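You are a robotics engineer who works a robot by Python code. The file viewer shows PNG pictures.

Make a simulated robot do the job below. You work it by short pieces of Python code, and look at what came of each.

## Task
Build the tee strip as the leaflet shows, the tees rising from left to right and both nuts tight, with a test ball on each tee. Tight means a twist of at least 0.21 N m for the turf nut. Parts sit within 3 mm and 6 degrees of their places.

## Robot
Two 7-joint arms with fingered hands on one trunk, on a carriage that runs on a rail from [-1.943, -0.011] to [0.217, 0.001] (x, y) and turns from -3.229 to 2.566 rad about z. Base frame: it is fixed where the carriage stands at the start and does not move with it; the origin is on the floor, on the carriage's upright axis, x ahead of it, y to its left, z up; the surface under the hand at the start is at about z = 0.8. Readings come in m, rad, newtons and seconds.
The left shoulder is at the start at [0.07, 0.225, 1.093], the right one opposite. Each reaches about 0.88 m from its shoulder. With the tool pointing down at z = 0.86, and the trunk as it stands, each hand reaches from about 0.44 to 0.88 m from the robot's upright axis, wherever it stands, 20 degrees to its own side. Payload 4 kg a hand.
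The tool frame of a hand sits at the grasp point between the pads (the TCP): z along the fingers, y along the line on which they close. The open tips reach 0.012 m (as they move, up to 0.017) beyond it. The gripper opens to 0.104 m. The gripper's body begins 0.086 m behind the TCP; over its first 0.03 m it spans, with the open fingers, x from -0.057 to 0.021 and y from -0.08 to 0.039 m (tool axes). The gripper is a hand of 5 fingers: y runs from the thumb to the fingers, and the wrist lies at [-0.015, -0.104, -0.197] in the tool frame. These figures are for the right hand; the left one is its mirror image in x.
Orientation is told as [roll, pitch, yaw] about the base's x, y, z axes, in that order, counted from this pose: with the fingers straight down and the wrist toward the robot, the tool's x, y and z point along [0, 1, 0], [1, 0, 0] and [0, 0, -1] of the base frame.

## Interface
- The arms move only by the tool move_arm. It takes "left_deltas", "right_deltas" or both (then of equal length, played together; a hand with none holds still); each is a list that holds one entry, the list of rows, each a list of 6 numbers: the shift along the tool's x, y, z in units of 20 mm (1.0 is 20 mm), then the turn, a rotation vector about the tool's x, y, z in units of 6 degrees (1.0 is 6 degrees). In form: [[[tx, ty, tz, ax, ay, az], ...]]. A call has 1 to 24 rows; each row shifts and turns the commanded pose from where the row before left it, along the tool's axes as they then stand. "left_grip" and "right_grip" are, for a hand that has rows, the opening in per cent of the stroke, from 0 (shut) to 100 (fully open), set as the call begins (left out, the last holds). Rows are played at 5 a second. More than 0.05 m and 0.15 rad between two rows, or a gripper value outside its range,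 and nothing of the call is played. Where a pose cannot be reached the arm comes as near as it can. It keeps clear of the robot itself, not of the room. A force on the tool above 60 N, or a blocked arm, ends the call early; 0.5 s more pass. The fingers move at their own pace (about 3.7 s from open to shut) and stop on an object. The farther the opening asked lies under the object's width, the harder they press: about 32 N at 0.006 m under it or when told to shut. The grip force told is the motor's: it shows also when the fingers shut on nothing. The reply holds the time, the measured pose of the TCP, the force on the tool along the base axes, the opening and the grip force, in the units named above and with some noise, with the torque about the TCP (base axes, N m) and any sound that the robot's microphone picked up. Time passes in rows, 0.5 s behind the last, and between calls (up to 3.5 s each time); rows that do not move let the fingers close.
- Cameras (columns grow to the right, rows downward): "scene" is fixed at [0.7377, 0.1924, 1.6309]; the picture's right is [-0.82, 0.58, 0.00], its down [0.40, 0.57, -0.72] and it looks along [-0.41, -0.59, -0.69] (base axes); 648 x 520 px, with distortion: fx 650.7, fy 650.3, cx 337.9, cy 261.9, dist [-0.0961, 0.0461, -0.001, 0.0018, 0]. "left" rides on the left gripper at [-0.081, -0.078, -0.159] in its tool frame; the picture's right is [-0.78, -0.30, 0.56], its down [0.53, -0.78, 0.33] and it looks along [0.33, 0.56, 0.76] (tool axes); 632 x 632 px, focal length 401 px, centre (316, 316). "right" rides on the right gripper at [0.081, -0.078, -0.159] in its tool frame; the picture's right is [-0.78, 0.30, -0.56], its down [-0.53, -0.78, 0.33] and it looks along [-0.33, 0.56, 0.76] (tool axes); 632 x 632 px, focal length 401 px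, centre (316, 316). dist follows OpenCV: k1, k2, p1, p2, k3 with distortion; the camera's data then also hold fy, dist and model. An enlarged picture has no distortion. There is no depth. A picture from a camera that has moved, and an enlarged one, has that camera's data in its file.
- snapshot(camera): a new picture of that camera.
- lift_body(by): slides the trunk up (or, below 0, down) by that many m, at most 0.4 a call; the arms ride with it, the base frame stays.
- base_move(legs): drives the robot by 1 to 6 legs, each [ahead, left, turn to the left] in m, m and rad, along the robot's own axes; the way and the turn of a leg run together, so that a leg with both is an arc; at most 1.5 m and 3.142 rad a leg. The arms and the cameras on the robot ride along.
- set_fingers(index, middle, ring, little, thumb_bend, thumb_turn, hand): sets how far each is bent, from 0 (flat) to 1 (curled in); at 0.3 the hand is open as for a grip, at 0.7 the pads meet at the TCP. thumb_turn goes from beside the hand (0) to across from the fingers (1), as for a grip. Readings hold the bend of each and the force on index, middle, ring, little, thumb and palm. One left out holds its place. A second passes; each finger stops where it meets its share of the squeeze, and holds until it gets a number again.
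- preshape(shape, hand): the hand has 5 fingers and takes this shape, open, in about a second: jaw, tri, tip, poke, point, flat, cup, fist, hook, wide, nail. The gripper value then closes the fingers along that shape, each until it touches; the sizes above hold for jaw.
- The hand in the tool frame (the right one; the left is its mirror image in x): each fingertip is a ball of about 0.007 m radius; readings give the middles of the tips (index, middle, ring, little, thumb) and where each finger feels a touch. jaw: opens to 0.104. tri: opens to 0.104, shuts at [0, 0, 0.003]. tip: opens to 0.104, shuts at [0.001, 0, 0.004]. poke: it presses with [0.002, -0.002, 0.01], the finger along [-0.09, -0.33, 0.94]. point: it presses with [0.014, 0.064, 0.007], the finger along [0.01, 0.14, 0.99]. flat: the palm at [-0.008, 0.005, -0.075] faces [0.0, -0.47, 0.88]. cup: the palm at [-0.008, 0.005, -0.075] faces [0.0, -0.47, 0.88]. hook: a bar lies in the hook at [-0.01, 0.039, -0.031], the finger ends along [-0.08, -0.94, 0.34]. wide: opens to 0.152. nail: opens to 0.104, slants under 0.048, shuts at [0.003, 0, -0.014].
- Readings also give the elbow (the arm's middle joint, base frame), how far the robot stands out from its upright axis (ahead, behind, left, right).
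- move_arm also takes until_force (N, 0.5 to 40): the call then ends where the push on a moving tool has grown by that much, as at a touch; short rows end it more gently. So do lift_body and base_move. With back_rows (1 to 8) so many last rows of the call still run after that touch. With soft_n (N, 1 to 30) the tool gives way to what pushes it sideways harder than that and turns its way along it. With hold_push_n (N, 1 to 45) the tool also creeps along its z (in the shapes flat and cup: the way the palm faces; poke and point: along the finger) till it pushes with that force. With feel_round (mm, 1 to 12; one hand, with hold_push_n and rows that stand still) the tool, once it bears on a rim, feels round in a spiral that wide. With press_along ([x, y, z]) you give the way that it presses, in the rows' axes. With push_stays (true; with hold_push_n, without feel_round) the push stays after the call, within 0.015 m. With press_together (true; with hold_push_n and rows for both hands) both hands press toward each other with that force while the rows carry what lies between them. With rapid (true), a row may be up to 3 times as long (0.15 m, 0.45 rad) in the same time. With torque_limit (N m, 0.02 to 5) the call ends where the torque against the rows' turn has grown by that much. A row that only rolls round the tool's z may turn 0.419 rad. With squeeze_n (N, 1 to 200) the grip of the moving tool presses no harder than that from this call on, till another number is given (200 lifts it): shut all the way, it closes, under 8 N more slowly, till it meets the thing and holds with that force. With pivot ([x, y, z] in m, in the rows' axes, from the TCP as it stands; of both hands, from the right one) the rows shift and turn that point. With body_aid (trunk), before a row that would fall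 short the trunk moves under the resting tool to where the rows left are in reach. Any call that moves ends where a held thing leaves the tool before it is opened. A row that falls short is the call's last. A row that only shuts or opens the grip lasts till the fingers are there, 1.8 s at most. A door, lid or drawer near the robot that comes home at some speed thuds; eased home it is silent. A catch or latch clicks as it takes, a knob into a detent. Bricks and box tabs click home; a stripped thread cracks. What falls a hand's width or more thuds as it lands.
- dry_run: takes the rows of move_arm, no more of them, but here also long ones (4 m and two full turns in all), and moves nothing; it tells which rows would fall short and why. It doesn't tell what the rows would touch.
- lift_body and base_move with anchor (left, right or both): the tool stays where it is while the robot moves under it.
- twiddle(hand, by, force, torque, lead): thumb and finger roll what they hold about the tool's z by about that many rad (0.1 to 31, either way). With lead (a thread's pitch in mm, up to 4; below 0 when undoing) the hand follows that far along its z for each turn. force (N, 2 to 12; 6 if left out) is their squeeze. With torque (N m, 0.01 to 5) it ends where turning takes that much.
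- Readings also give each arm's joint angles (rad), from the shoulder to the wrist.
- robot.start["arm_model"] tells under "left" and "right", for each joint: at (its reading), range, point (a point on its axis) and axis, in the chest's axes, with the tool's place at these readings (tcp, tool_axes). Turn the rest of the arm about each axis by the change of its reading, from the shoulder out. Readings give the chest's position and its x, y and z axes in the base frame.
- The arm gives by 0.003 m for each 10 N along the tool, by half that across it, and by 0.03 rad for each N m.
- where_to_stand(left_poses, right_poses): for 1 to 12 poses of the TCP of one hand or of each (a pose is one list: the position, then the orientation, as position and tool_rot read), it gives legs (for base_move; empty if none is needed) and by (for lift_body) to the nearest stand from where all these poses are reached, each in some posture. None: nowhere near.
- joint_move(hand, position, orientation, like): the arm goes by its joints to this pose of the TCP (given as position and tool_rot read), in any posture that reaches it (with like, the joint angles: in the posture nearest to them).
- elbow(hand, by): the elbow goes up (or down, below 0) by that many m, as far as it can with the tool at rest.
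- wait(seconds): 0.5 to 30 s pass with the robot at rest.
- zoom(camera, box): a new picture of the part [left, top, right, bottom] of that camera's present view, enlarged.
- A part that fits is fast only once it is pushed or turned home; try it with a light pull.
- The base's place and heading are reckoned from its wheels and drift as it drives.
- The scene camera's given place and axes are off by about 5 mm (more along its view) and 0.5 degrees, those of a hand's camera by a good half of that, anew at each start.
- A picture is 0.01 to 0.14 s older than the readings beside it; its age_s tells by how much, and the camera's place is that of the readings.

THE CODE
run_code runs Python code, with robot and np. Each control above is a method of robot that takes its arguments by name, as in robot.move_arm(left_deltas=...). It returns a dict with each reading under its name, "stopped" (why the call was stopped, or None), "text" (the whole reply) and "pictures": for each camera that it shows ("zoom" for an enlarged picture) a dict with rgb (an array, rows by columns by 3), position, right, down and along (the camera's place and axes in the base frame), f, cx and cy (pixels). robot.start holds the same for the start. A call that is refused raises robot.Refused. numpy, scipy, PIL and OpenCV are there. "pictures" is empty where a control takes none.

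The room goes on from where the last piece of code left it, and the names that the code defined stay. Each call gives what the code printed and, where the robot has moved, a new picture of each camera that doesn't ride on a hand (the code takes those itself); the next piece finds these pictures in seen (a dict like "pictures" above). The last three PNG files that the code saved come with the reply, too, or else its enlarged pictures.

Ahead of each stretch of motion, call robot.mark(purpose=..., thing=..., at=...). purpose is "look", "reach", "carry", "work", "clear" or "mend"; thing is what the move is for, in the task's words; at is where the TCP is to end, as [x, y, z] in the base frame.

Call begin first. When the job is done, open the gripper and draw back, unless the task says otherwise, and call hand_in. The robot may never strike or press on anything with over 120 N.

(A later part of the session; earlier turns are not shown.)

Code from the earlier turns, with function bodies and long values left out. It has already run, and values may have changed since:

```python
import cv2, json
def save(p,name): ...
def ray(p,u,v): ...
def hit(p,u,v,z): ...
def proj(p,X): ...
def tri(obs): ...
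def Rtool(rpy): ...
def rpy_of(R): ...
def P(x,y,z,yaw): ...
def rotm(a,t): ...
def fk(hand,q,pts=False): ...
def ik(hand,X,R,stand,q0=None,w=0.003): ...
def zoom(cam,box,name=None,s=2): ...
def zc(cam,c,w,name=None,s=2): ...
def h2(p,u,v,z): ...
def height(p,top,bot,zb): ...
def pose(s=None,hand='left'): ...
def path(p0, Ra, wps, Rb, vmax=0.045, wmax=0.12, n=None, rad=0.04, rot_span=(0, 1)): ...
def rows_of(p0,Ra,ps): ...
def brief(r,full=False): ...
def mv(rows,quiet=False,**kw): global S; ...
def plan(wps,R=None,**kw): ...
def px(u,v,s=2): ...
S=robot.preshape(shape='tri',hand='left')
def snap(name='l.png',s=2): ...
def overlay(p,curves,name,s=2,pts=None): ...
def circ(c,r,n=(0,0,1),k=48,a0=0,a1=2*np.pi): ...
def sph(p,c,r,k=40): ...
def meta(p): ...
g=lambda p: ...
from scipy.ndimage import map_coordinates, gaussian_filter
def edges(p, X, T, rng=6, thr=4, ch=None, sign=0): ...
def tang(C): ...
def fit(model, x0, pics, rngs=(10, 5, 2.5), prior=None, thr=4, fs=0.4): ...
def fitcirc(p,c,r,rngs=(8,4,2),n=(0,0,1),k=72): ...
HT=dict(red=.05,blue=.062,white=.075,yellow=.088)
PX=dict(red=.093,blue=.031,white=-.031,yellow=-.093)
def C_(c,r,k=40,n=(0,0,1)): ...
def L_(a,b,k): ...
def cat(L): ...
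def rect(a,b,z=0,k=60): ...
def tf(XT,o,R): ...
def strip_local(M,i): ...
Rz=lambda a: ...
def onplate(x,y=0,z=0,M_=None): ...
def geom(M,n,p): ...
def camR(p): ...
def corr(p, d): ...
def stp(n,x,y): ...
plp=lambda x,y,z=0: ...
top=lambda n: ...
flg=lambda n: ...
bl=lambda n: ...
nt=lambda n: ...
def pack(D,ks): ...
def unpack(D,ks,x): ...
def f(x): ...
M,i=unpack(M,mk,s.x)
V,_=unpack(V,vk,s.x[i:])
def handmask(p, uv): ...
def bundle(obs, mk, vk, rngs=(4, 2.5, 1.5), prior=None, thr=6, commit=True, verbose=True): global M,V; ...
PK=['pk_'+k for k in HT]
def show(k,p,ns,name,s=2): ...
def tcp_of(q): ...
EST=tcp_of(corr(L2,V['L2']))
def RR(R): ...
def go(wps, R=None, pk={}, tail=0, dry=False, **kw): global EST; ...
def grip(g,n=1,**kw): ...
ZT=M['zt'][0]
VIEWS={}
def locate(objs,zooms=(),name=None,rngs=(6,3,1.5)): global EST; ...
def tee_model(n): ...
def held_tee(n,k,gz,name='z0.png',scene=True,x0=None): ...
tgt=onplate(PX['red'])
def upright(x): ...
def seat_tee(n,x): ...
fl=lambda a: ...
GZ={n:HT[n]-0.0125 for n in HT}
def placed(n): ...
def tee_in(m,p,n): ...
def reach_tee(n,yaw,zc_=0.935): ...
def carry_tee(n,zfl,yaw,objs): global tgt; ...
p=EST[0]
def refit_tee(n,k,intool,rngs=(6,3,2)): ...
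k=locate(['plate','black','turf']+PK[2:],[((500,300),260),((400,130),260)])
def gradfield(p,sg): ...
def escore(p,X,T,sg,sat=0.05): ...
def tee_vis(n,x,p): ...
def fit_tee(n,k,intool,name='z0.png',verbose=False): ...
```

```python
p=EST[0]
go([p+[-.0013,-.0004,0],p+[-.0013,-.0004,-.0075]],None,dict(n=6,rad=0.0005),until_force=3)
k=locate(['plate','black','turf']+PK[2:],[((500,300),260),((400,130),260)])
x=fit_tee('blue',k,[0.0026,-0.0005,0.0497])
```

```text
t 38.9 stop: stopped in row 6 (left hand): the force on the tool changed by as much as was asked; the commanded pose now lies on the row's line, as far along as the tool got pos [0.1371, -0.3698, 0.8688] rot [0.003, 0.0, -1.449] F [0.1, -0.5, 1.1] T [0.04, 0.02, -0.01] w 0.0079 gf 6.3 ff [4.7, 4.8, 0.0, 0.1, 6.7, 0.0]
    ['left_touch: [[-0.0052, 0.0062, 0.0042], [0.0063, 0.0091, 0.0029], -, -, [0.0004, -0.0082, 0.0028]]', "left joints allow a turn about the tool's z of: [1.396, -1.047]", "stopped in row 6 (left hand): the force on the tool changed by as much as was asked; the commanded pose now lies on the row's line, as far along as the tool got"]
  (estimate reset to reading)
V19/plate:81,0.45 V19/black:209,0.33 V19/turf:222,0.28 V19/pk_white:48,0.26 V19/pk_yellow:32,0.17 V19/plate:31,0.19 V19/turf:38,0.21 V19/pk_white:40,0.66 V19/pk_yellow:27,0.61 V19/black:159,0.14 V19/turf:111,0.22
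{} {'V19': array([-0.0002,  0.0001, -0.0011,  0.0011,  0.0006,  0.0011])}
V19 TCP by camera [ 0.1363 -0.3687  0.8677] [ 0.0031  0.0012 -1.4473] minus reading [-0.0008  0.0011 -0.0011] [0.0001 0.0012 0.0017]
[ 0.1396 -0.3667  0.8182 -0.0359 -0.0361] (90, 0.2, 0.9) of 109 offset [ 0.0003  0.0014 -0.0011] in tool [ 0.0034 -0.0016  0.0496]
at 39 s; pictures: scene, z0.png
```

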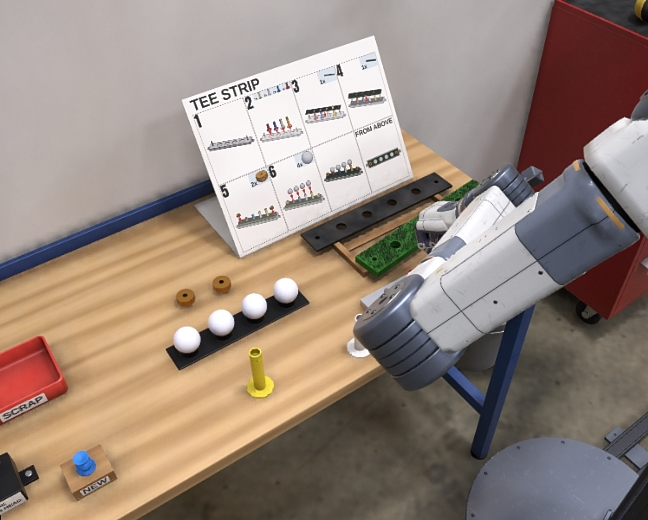

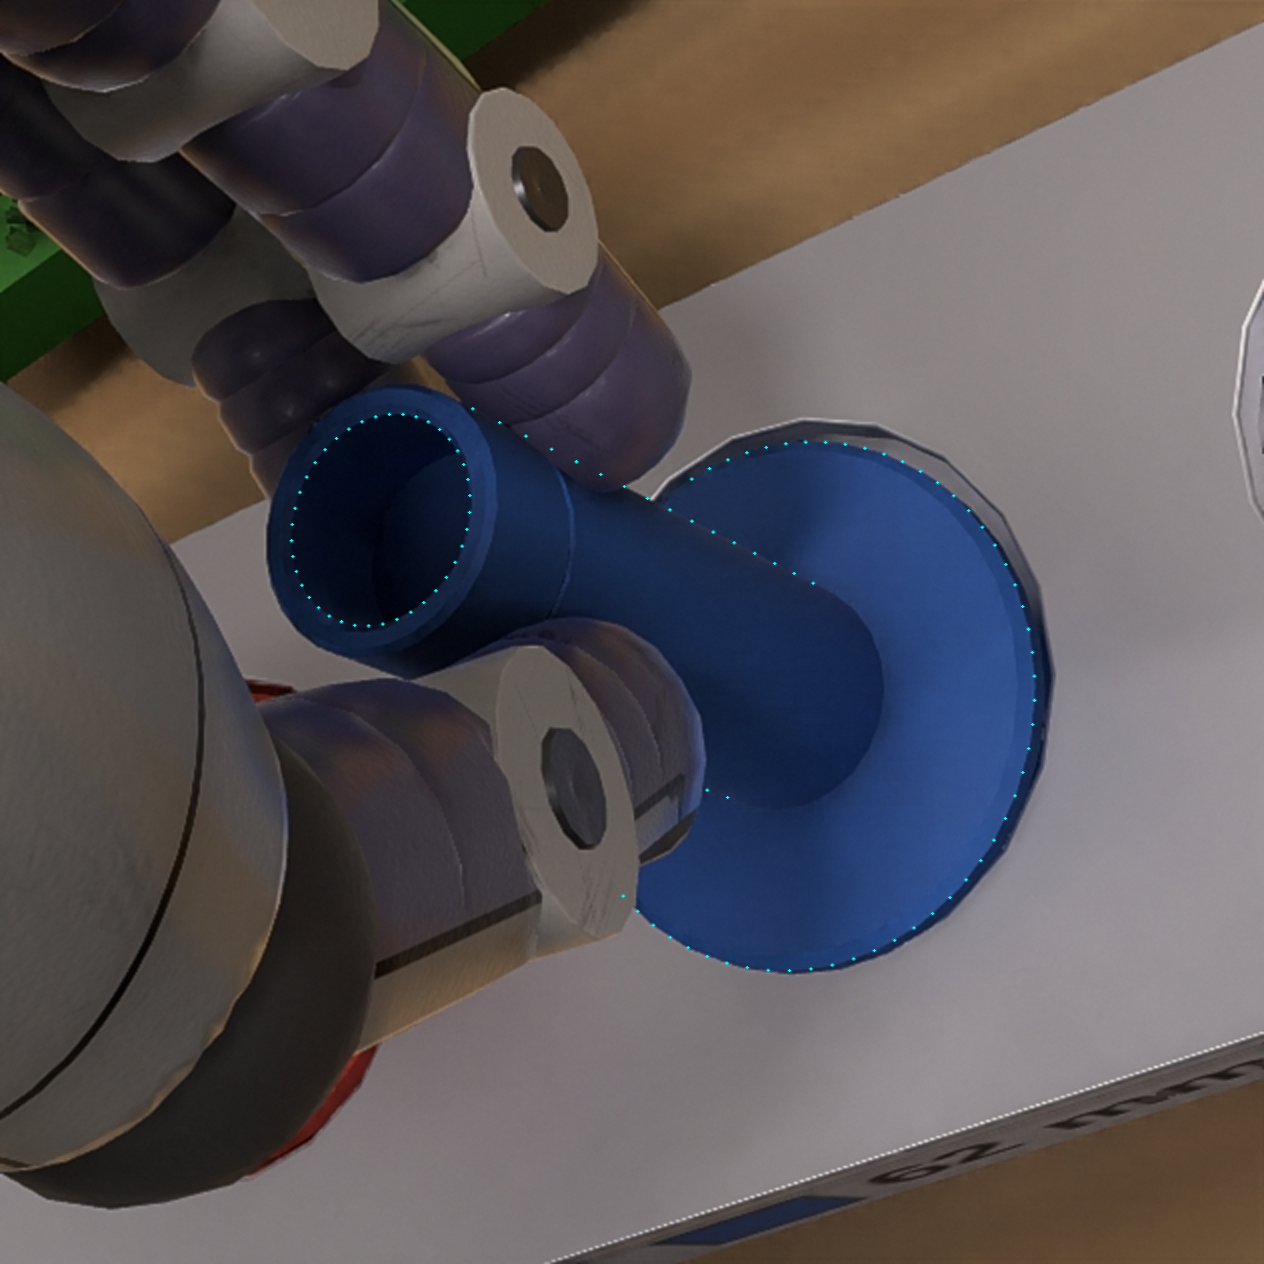

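```python
p=EST[0]
go([p+[0,-.0003,.003],p+[-.0002,-.0014,.003],p+[-.0002,-.0014,.0015]],None,dict(n=4,rad=0.0005))
k=locate(['plate','black','turf']+PK[2:],[((500,300),260),((400,130),260)])
x=fit_tee('blue',k,[0.003,-0.001,0.0497])
```

```text
t 40.0 stop: None pos [0.1364, -0.3709, 0.8685] rot [0.003, 0.0, -1.449] F [0.5, 0.1, -0.3] T [-0.02, 0.02, 0.0] w 0.0076 gf 7.5 ff [5.4, 5.1, 0.1, 0.1, 7.6, 0.0]
    ['left_touch: [[-0.0048, 0.0069, 0.0038], [0.0062, 0.0081, 0.0035], -, -, [0.0015, -0.0083, 0.0036]]', "left joints allow a turn about the tool's z of: [1.396, -1.047]"]
V20/plate:79,0.44 V20/black:205,0.31 V20/turf:218,0.29 V20/pk_white:48,0.23 V20/pk_yellow:32,0.18 V20/plate:31,0.20 V20/turf:43,0.20 V20/pk_white:39,0.58 V20/pk_yellow:24,0.55 V20/black:165,0.15 V20/turf:110,0.22
{} {'V20': array([-0.0007,  0.0003, -0.    ,  0.0034,  0.0003,  0.0003])}
V20 TCP by camera [ 0.136  -0.3697  0.8689] [ 0.003   0.0011 -1.4474] minus reading [-0.0004  0.0012  0.0004] [0.     0.0011 0.0016]
[ 0.1398 -0.3675  0.8191 -0.0466 -0.0285] (91, 0.22, 0.85) of 107 offset [ 0.0005  0.0006 -0.0002] in tool [ 0.004  -0.0017  0.0498]
at 40 s; pictures: scene, z0.png
```

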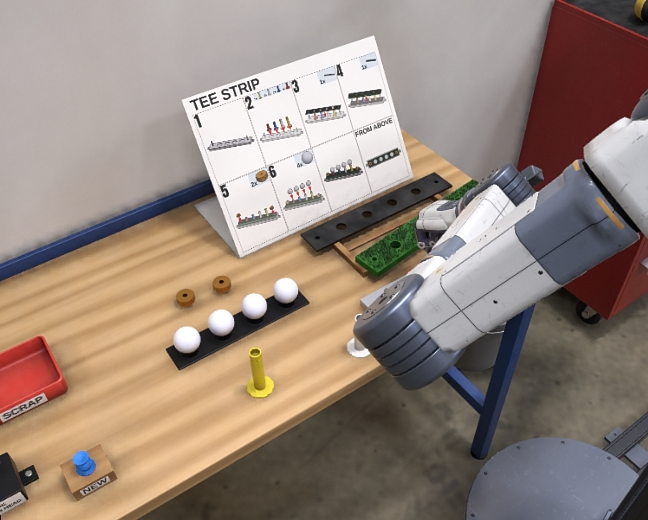

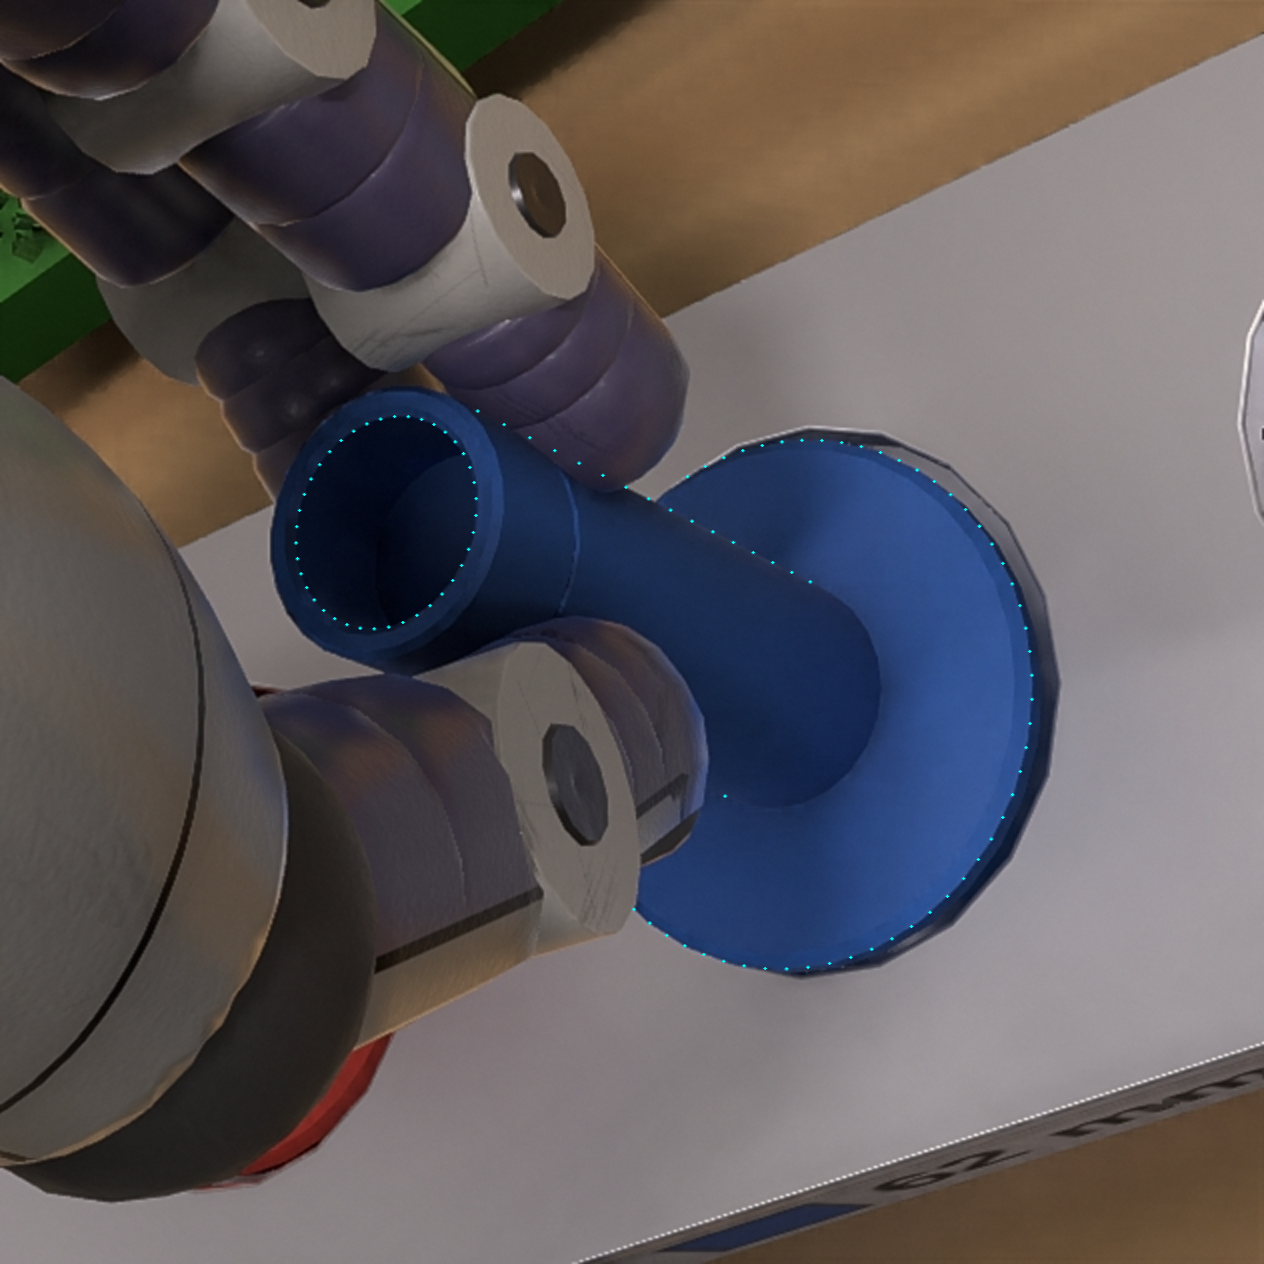

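```python
p=EST[0]
go([p+[-.0009,-.0009,0],p+[-.0009,-.0009,-.0042]],None,dict(n=5,rad=0.0003),until_force=3)
k=locate(['plate','black','turf']+PK[2:],[((500,300),260),((400,130),260)])
x=fit_tee('blue',k,[0.004,-0.0017,0.0497])
```

```text
t 41.2 stop: None pos [0.1357, -0.3722, 0.8655] rot [0.003, 0.002, -1.449] F [0.2, 0.4, -0.1] T [-0.03, -0.04, 0.02] w 0.0085 gf 8.4 ff [4.7, 5.5, 0.0, 0.1, 8.3, 0.0]
    ['left_touch: [[-0.0049, 0.0045, 0.0044], [0.0056, 0.0077, 0.0028], -, -, [0.0007, -0.0077, 0.003]]', "left joints allow a turn about the tool's z of: [1.396, -1.047]"]
V21/plate:80,0.46 V21/black:205,0.33 V21/turf:215,0.28 V21/pk_white:48,0.17 V21/pk_yellow:32,0.21 V21/plate:29,0.18 V21/turf:37,0.22 V21/pk_white:42,0.58 V21/pk_yellow:24,0.50 V21/black:165,0.15 V21/turf:107,0.24
{} {'V21': array([-0.0006,  0.0017,  0.    ,  0.0016, -0.0017,  0.0014])}
V21 TCP by camera [ 0.1351 -0.371   0.865 ] [ 0.0034  0.0016 -1.447 ] minus reading [-0.0006  0.0012 -0.0005] [ 0.0004 -0.0004  0.002 ]
[ 0.1389 -0.3687  0.8154 -0.0445 -0.0295] (87, 0.25, 0.75) of 106 offset [-0.0004 -0.0007 -0.0038] in tool [ 0.0039 -0.0017  0.0496]
at 41 s; pictures: scene, z0.png
```

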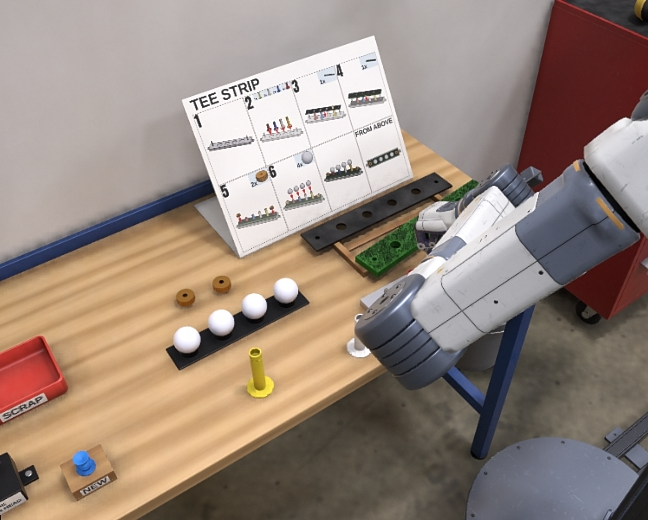

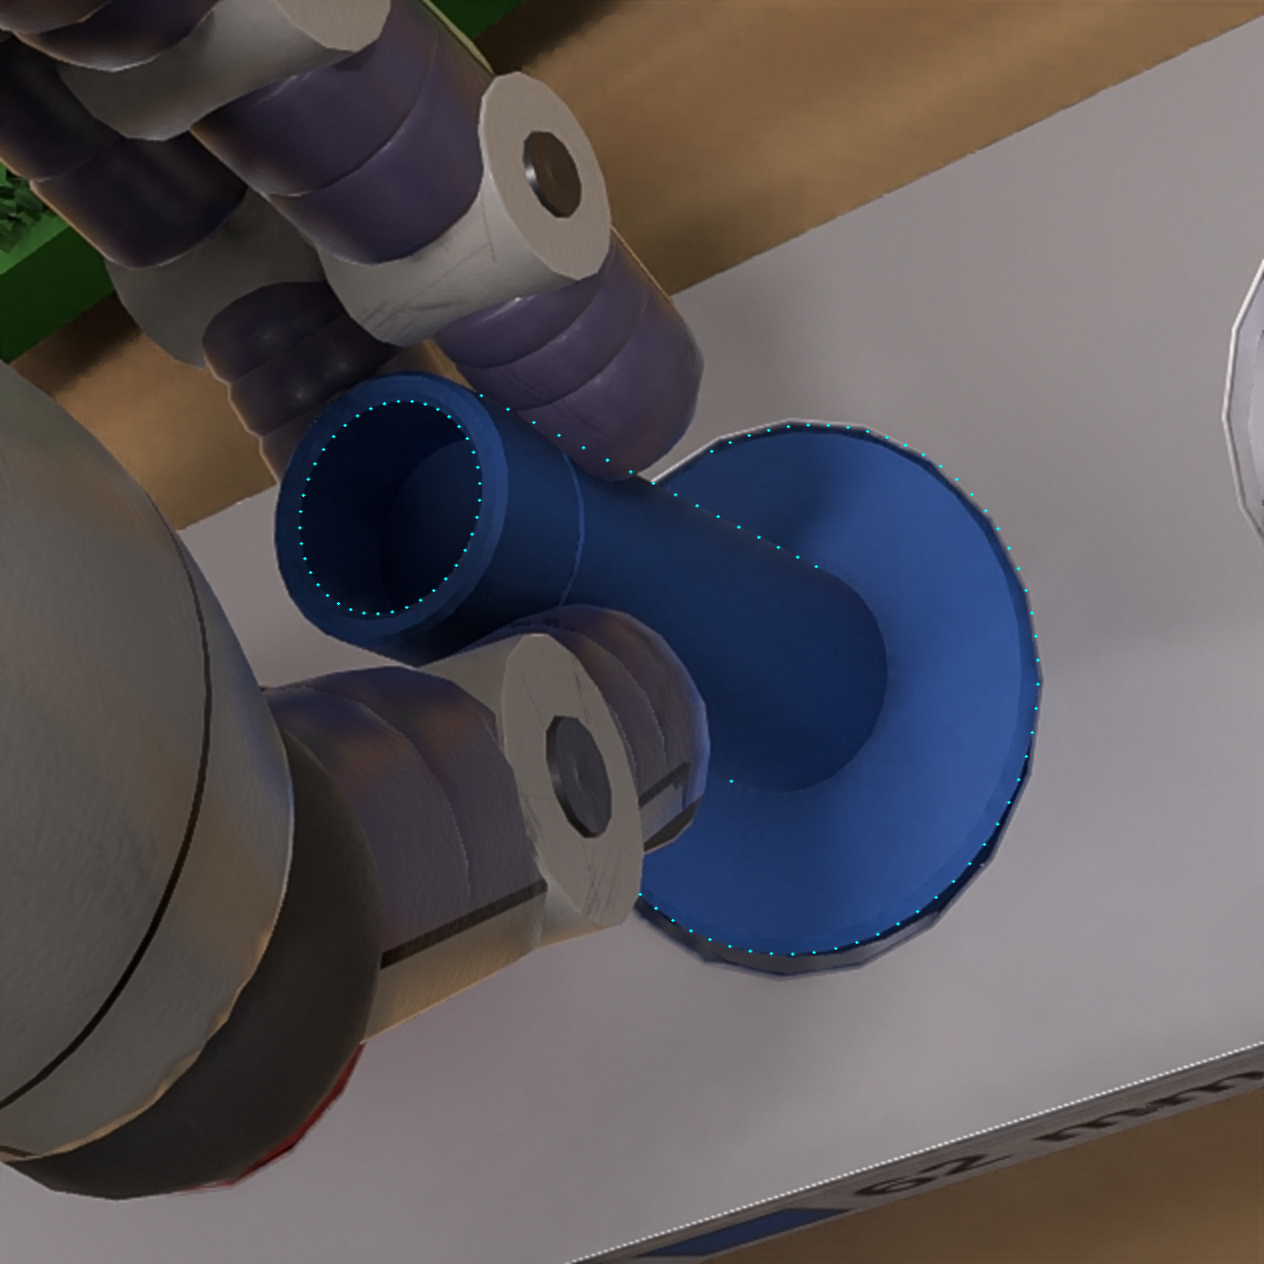

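```python
robot.mark(purpose="clear",thing="blue tee",at=fl(EST[0]))
grip(36);placed('blue')
reach_tee('white',-1.4,0.925)
k=locate(['plate','black','turf','ball3','ball4','nut1','nut2','yellow'],[((500,300),260),((400,150),260)],'l.png')
x=fit_tee('white',k,[0,0,GZ['white']])
zc('scene',(420,275),108,'z1.png')
```

```text
t 42.8 stop: None pos [0.1356, -0.3724, 0.8656] rot [0.003, 0.0, -1.449] F [0.6, -0.8, 0.5] T [-0.02, 0.0, -0.02] w 0.0373 gf 0.1 ff [0.0, 0.0, 0.1, 0.0, 0.1, 0.0]
    ['left_mean force: [0.31, -0.05, 0.25]', 'right_mean force: [-0.01, 0.02, 0.06]', "left joints allow a turn about the tool's z of: [1.396, -1.047]"]
t 45.3 stop: None pos [0.3383, -0.3296, 0.8643] rot [-0.006, -0.002, -1.407] F [-0.1, 0.8, -0.2] T [0.03, -0.01, 0.0] w 0.0372 gf 0.0 ff [0.0, 0.0, 0.1, 0.1, 0.0, 0.0]
    ["left joints allow a turn about the tool's z of: [0.873, -2.094]"]
V22/plate:51,0.31 V22/black:105,0.27 V22/turf:95,0.24 V22/ball3:5,1.03 V22/ball4:39,0.15 V22/nut1:48,0.09 V22/nut2:61,0.17 V22/plate:47,0.26 V22/plate:15,0.27 V22/black:80,0.19 V22/turf:53,0.09 V22/ball4:15,0.36
{} {'V22': array([-0.0001, -0.0012,  0.0001,  0.0022, -0.0017,  0.0016])}
V22 TCP by camera [ 0.3378 -0.3301  0.8646] [-0.0044 -0.0007 -1.4045] minus reading [-0.0005 -0.0005  0.0003] [0.0016 0.0013 0.0025]
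[ 0.3386 -0.3287  0.803  -0.0005  0.0002] (121, 0.12, 0.98) of 121 offset [ 0.2613  0.0395 -0.0162] in tool [ 0.0013 -0.0013  0.0616]
at 45 s; pictures: scene, l.png, z0.png, z1.png
```

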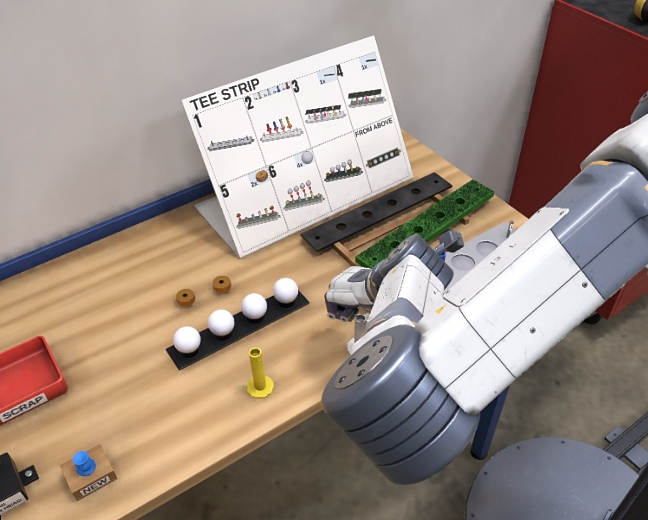

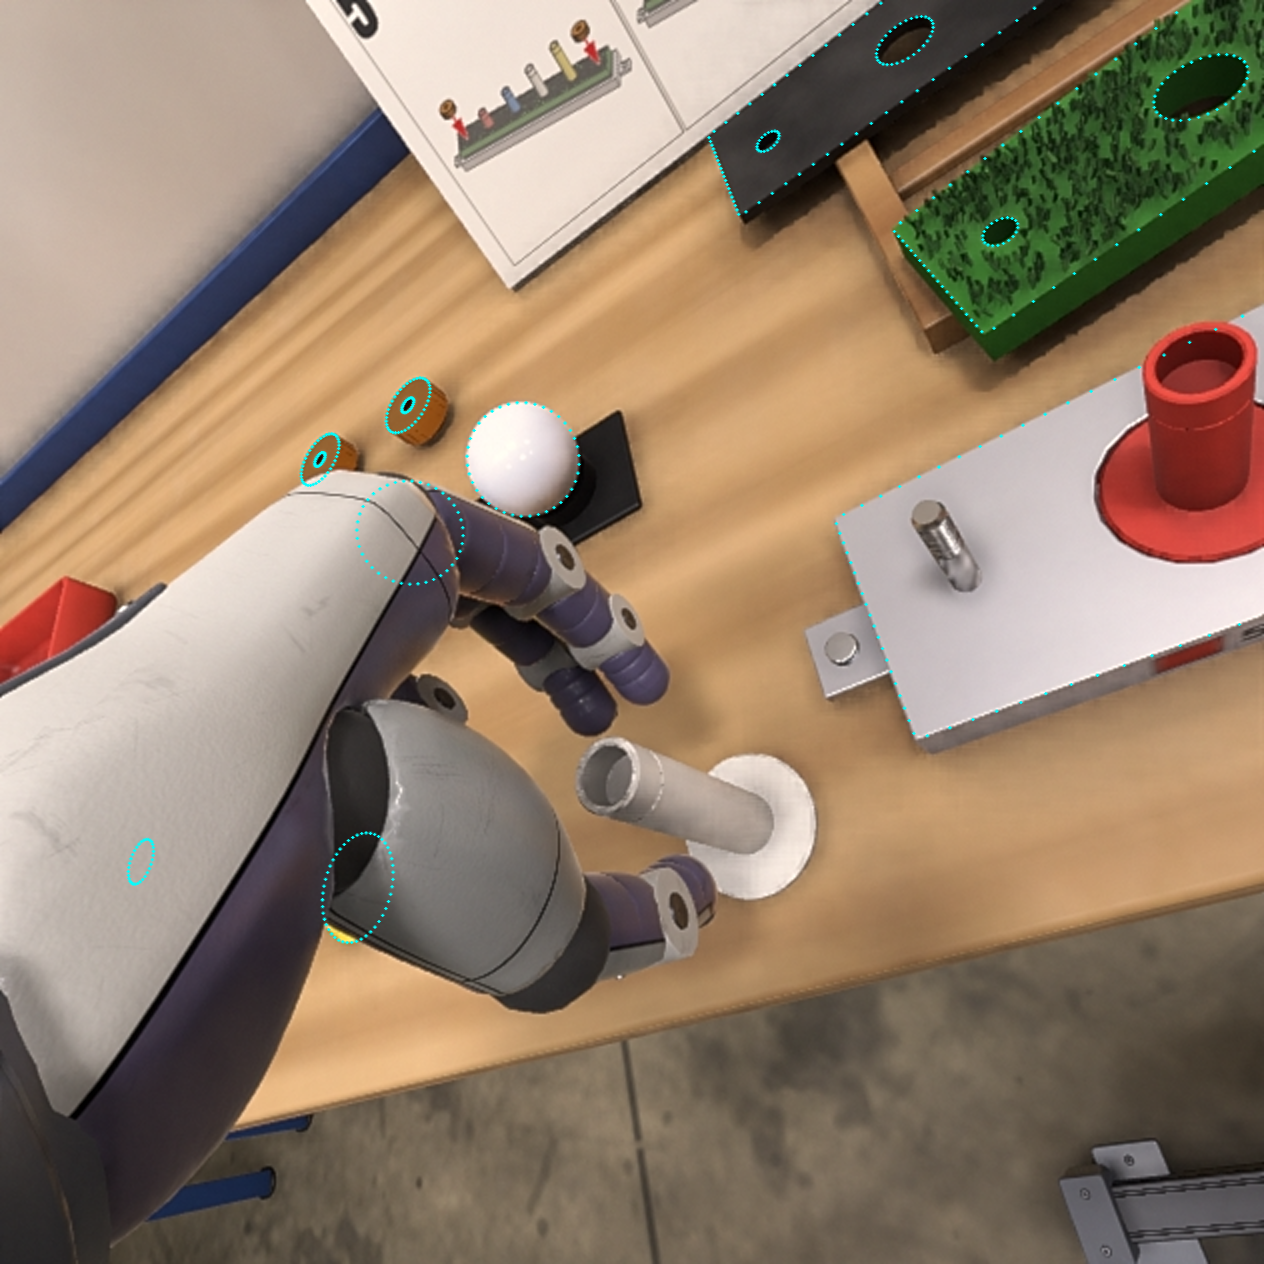

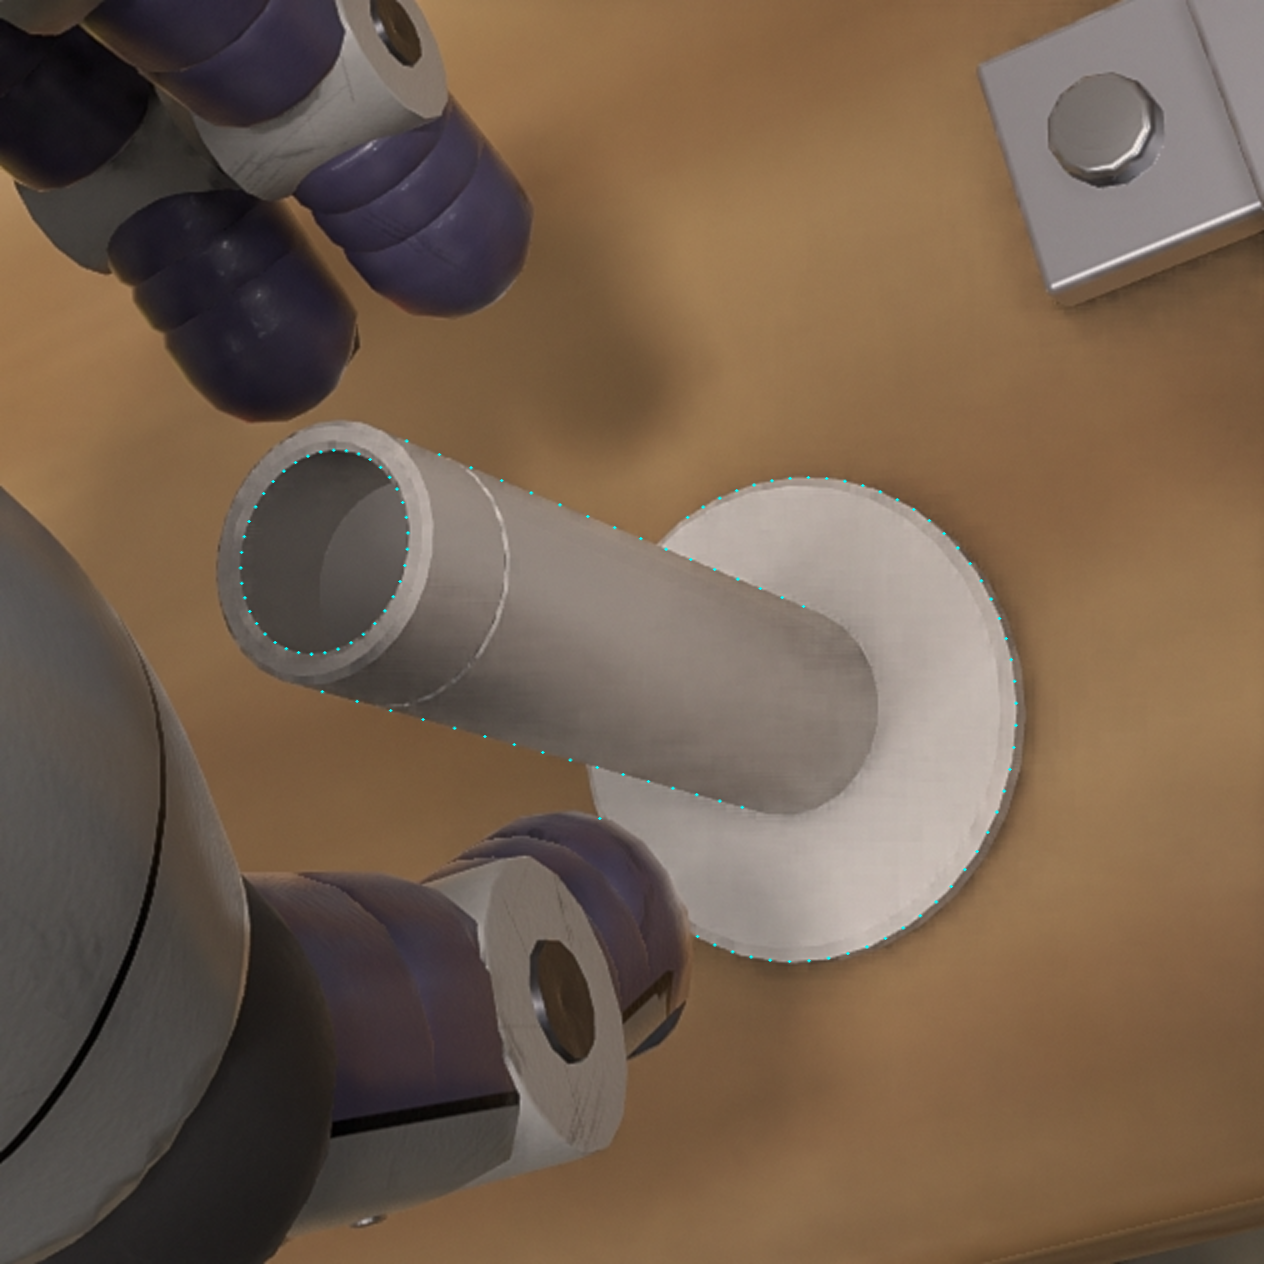

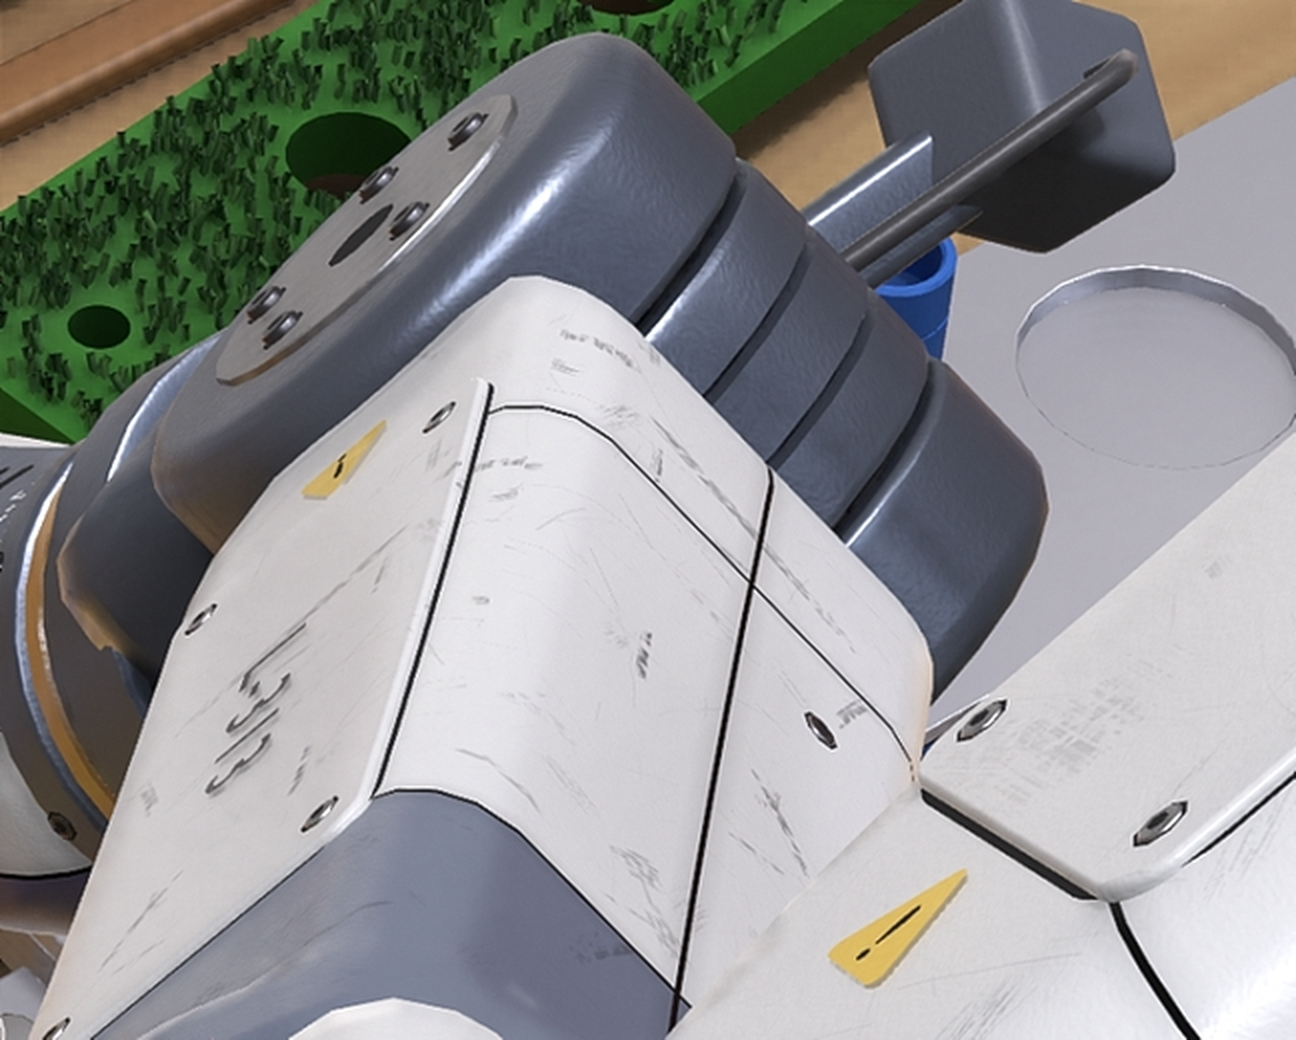

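```python
def go(wps,R=None,pk={},tail=0,dry=False,fine=False,**kw):
    global EST
    p,Ra=EST;R=Ra if R is None else RR(R)
    wps=[np.array(w,float) for w in wps]
    if fine:
        a=wps[-2] if len(wps)>1 else p;d=wps[-1]-a;d/=np.linalg.norm(d)
        ps=path(p,Ra,wps[:-1]+[wps[-1]-d*.0065],R,**pk)+[(wps[-1]-d*.002,R),(wps[-1],R)]
    else: ps=path(p,Ra,wps,R,**pk)
    rows=rows_of(p,Ra,ps)+[[0]*6]*tail
    if dry: print(len(rows),robot.dry_run(left_deltas=[rows])['text']);return
    r=mv(rows,**kw)
    EST=(wps[-1],R)
    if r['stopped'] or np.linalg.norm(pose()[0]-EST[0])>0.006: print('  (estimate reset to reading)');EST=pose()
    return r
def carry_tee(n,zfl,yaw,objs):
    global tgt,k
    grip(0,squeeze_n=8)
    assert S['left_finger forces'][4]>2 and S['left_width']>0.006
    tgt=onplate(PX[n]);R=RR(yaw);it=np.array([0.001,-0.0013,GZ[n]]);off=-R@it
    robot.mark(purpose="carry",thing=n+" tee",at=fl(tgt+off-[0,0,.0045]))
    h=tgt+off+[0,0,.005]
    go([[*EST[0][:2],zfl+GZ[n]],[*h[:2],zfl+GZ[n]],h],R,dict(vmax=0.04,rad=0.03),fine=True);print('aim',h)
    k=locate(objs,[((500,300),260),((400,130),260)],'l.png')
    return fit_tee(n,k,it)
EST=(np.array([*M['white'],ZT+GZ['white']]),RR(-1.4))
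x=carry_tee('white',0.90,-1.5,['plate','studs','black','turf']+PK[3:])
```

```text
t 47.3 stop: None pos [0.3383, -0.3294, 0.8639] rot [-0.004, -0.002, -1.405] F [-1.0, -0.8, 1.1] T [-0.03, 0.0, -0.01] w 0.0104 gf 6.9 ff [3.1, 3.2, 0.1, 0.0, 5.7, 0.0]
    ['left_mean force: [0.09, 0.12, -0.09]', 'left_touch: [[-0.0049, 0.0049, 0.0041], [0.0064, 0.0068, 0.004], -, -, [-0.0003, -0.009, 0.0027]]', 'right_mean force: [0.0, -0.01, -0.22]', "left joints allow a turn about the tool's z of: [0.873, -2.094]"]
t 50.6 stop: None pos [0.0773, -0.3697, 0.8857] rot [-0.004, -0.002, -1.498] F [-0.4, -0.5, -1.1] T [0.0, 0.0, -0.04] w 0.0095 gf 7.9 ff [3.1, 4.3, 0.0, 0.1, 6.9, 0.0]
    ['left_touch: [[-0.0053, 0.0047, 0.0041], [0.0062, 0.0085, 0.0043], -, -, [0.0012, -0.0082, 0.0028]]', "left joints allow a turn about the tool's z of: [1.396, -0.873]"]
aim [ 0.0764 -0.3696  0.8867]
V23/plate:104,0.33 V23/studs:17,0.24 V23/black:195,0.28 V23/turf:242,0.26 V23/pk_yellow:48,0.28 V23/plate:32,0.26 V23/studs:18,0.52 V23/turf:54,0.21 V23/pk_yellow:42,0.53 V23/black:157,0.12 V23/turf:122,0.20
{} {'V23': array([ 0.0008,  0.0006,  0.0001,  0.0003, -0.0005,  0.0001])}
V23 TCP by camera [ 0.0767 -0.3695  0.8866] [-0.0046 -0.0032 -1.4989] minus reading [-0.0006  0.0002  0.0009] [-0.0006 -0.0012 -0.0009]
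[ 0.0776 -0.3678  0.8258  0.0076 -0.0117] (102, 0.15, 0.99) of 115 offset [0.0003 0.0004 0.0066] in tool [ 0.0013 -0.0018  0.0608]
at 51 s; pictures: scene, l.png, z0.png
```

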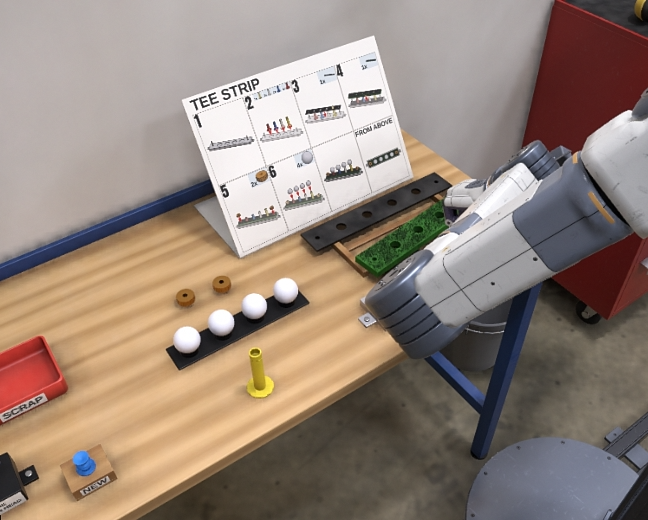

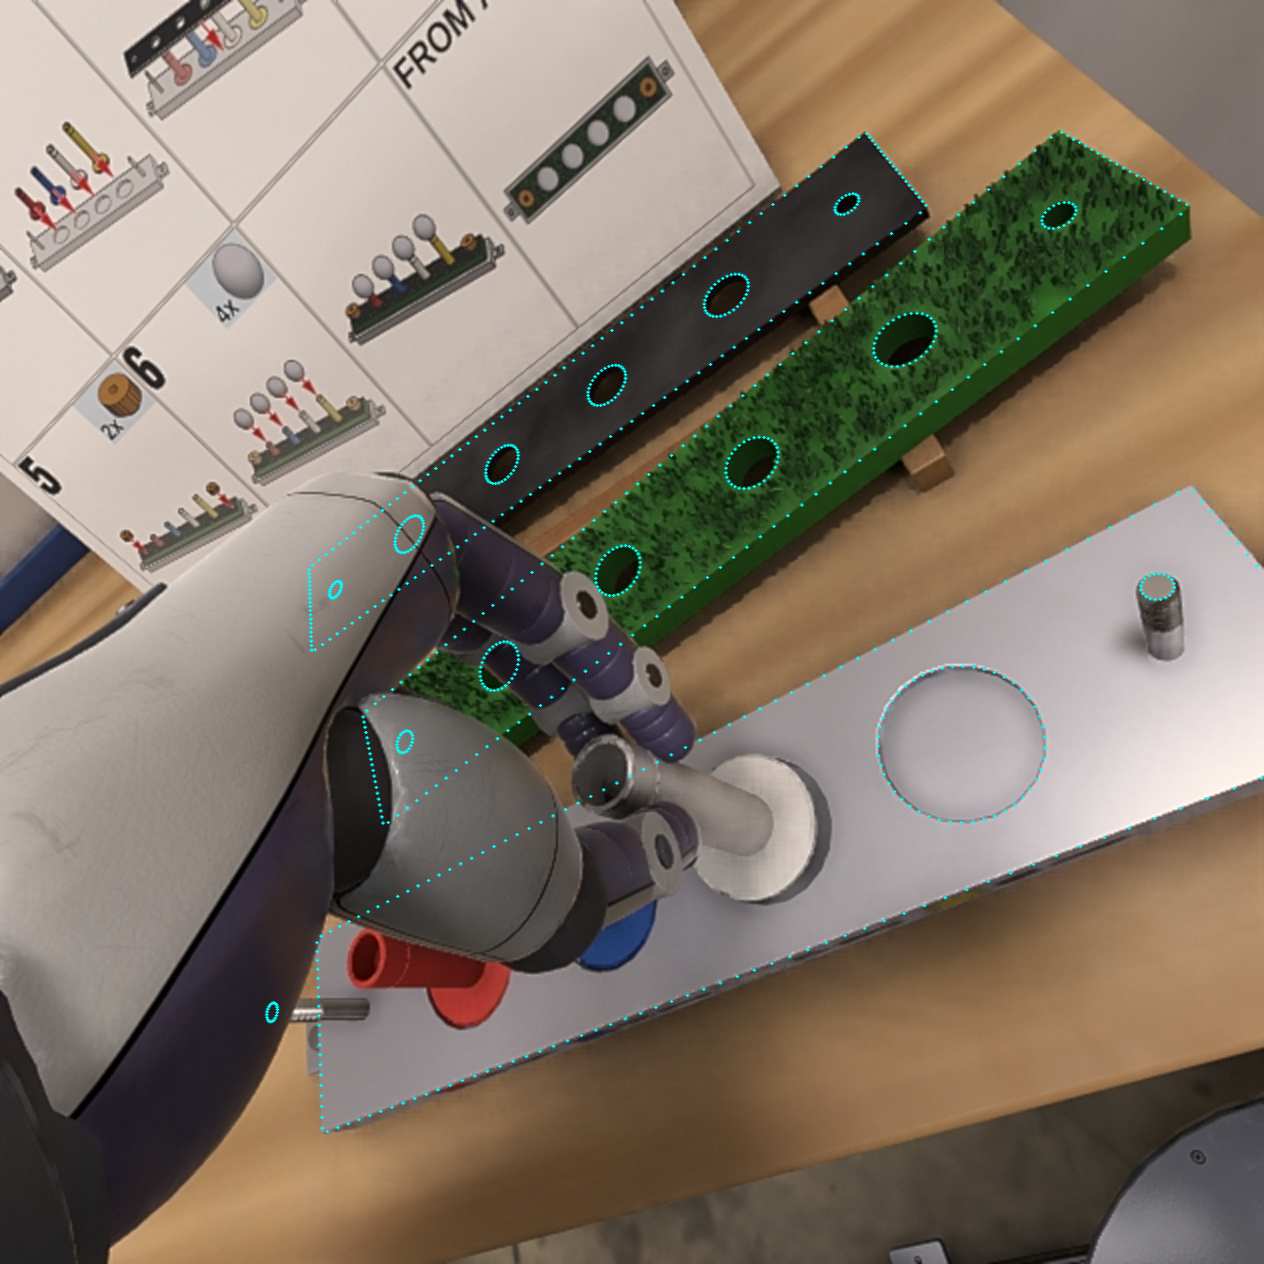

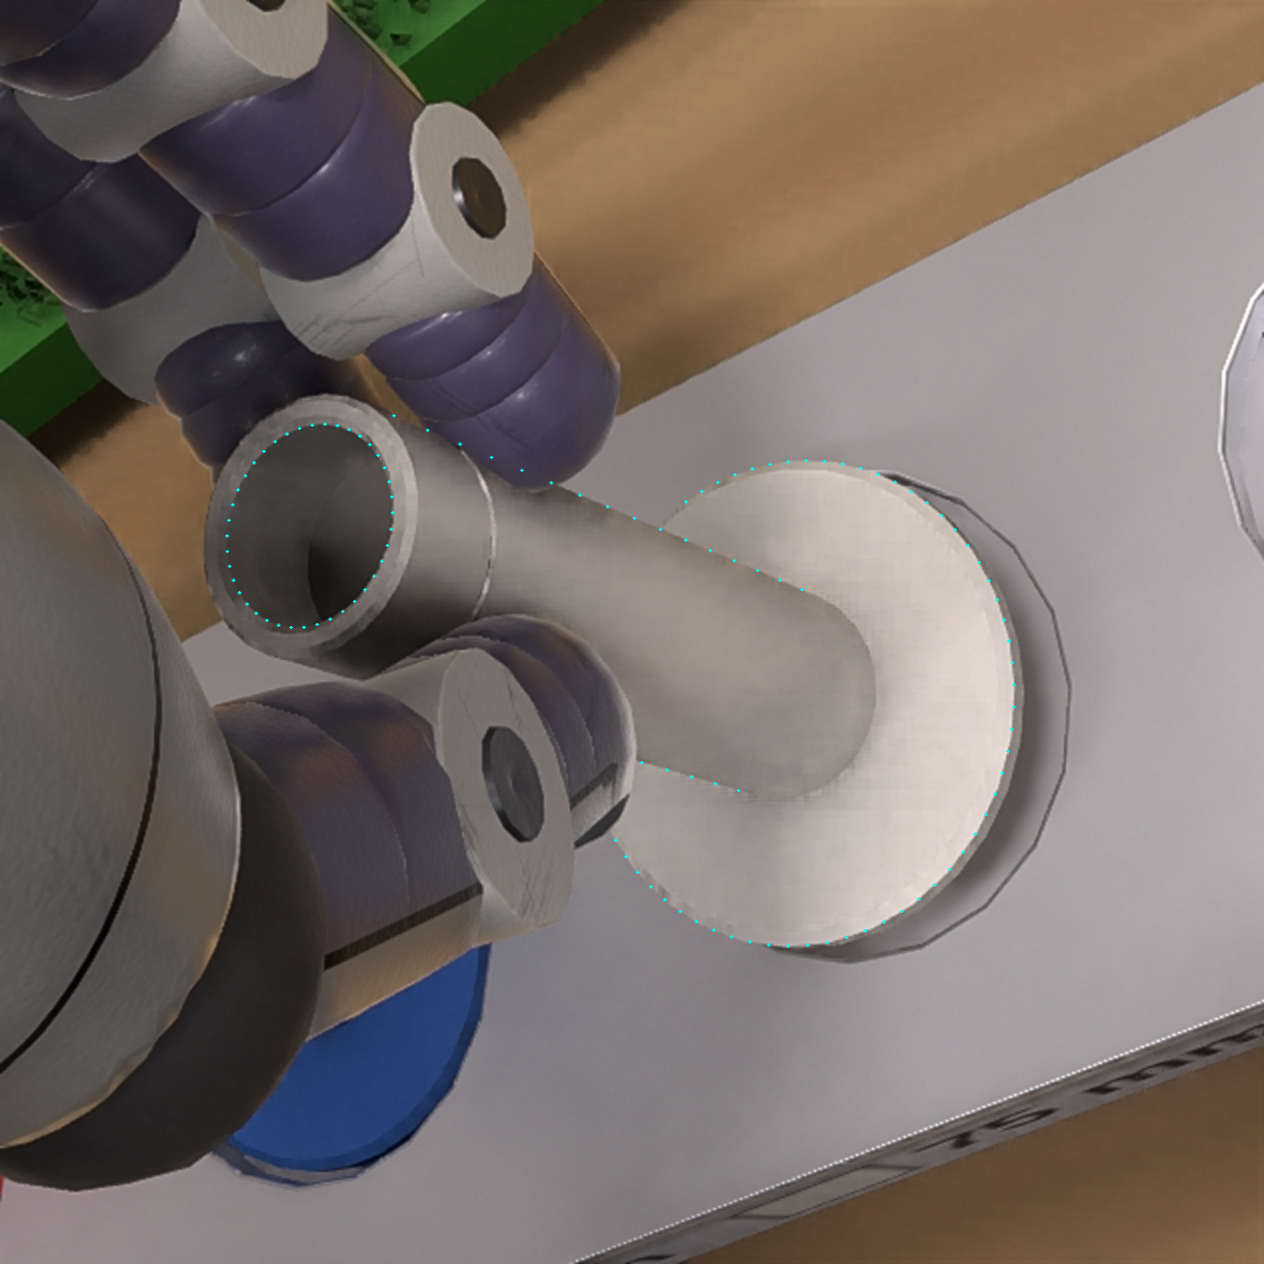

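```python
def lower_tee(n,x,h,objs,nrows):
    global k
    o=x[:3]-onplate(PX[n]);it=EST[1].T@(x[:3]-EST[0]);p=EST[0];d=np.array([-o[0]-.0001,-o[1]-.0001,0]);dz=h-o[2]
    go([p+d+[0,0,dz*(.4 if h>0 else .1)],p+d+[0,0,dz]],None,dict(n=nrows,rad=0.0003),until_force=3)
    k=locate(objs,[((500,300),260),((400,130),260)])
    print('asked',d+[0,0,dz],'got',EST[0]-p)
    return fit_tee(n,k,it)
ob=['plate','studs','black','turf']+PK[3:]
x=lower_tee('white',x,.0015,ob,3)
if np.linalg.norm((x[:3]-tgt)[:2])<0.0012: x=lower_tee('white',x,-.005,ob,4)
```

```text
t 51.5 stop: None pos [0.0756, -0.3701, 0.8802] rot [-0.004, -0.002, -1.498] F [-0.4, 0.8, 0.3] T [-0.02, -0.03, 0.01] w 0.0095 gf 7.9 ff [3.0, 4.3, 0.0, 0.0, 6.9, 0.0]
    ['left_touch: [[-0.0047, 0.0045, 0.0042], [0.0062, 0.0083, 0.0039], -, -, [0.0007, -0.0096, 0.0027]]', "left joints allow a turn about the tool's z of: [1.396, -1.047]"]
V24/plate:104,0.32 V24/studs:17,0.15 V24/black:188,0.28 V24/turf:233,0.26 V24/pk_yellow:48,0.29 V24/plate:31,0.25 V24/studs:19,0.57 V24/turf:47,0.22 V24/pk_yellow:38,0.55 V24/black:152,0.13 V24/turf:126,0.21
{} {'V24': array([-0.0001,  0.0005, -0.0007,  0.0019,  0.0016,  0.0025])}
V24 TCP by camera [ 0.0761 -0.3693  0.8821] [-0.0057 -0.0029 -1.4994] minus reading [0.0005 0.0008 0.0019] [-0.0017 -0.0009 -0.0014]
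asked [-0.0004 -0.0005 -0.0051] got [-0.0006  0.0003 -0.0045]
[ 0.0769 -0.3676  0.8215  0.0085 -0.0112] (106, 0.14, 0.96) of 115 offset [-0.0005  0.0007  0.0022] in tool [ 0.0012 -0.0018  0.0606]
t 52.6 stop: None pos [0.0765, -0.3702, 0.8737] rot [-0.004, -0.004, -1.498] F [-0.9, 0.9, 1.3] T [0.03, -0.02, 0.05] w 0.0095 gf 7.6 ff [3.2, 4.3, 0.1, 0.0, 7.5, 0.0]
    ['left_touch: [[-0.0044, 0.0053, 0.0039], [0.006, 0.0084, 0.0039], -, -, [0.0011, -0.0085, 0.0035]]', "left joints allow a turn about the tool's z of: [1.396, -1.047]"]
V25/plate:101,0.35 V25/studs:17,0.19 V25/black:185,0.29 V25/turf:234,0.28 V25/pk_yellow:48,0.28 V25/plate:31,0.23 V25/studs:19,0.46 V25/turf:34,0.25 V25/pk_yellow:40,0.67 V25/black:148,0.14 V25/turf:130,0.22
{} {'V25': array([ 0.0001,  0.0014, -0.0003,  0.0011,  0.0001,  0.0001])}
V25 TCP by camera [ 0.0769 -0.37    0.8752] [-0.0057 -0.0032 -1.4994] minus reading [0.0004 0.0002 0.0015] [-0.0017  0.0008 -0.0014]
asked [ 0.0004 -0.0008 -0.0072] got [ 0.0008 -0.0008 -0.007 ]
[ 0.0779 -0.3684  0.8146  0.0053 -0.0099] (98, 0.19, 0.92) of 115 offset [ 0.0005 -0.0002 -0.0046] in tool [ 0.0014 -0.0018  0.0605]
at 53 s; pictures: scene, z0.png
```

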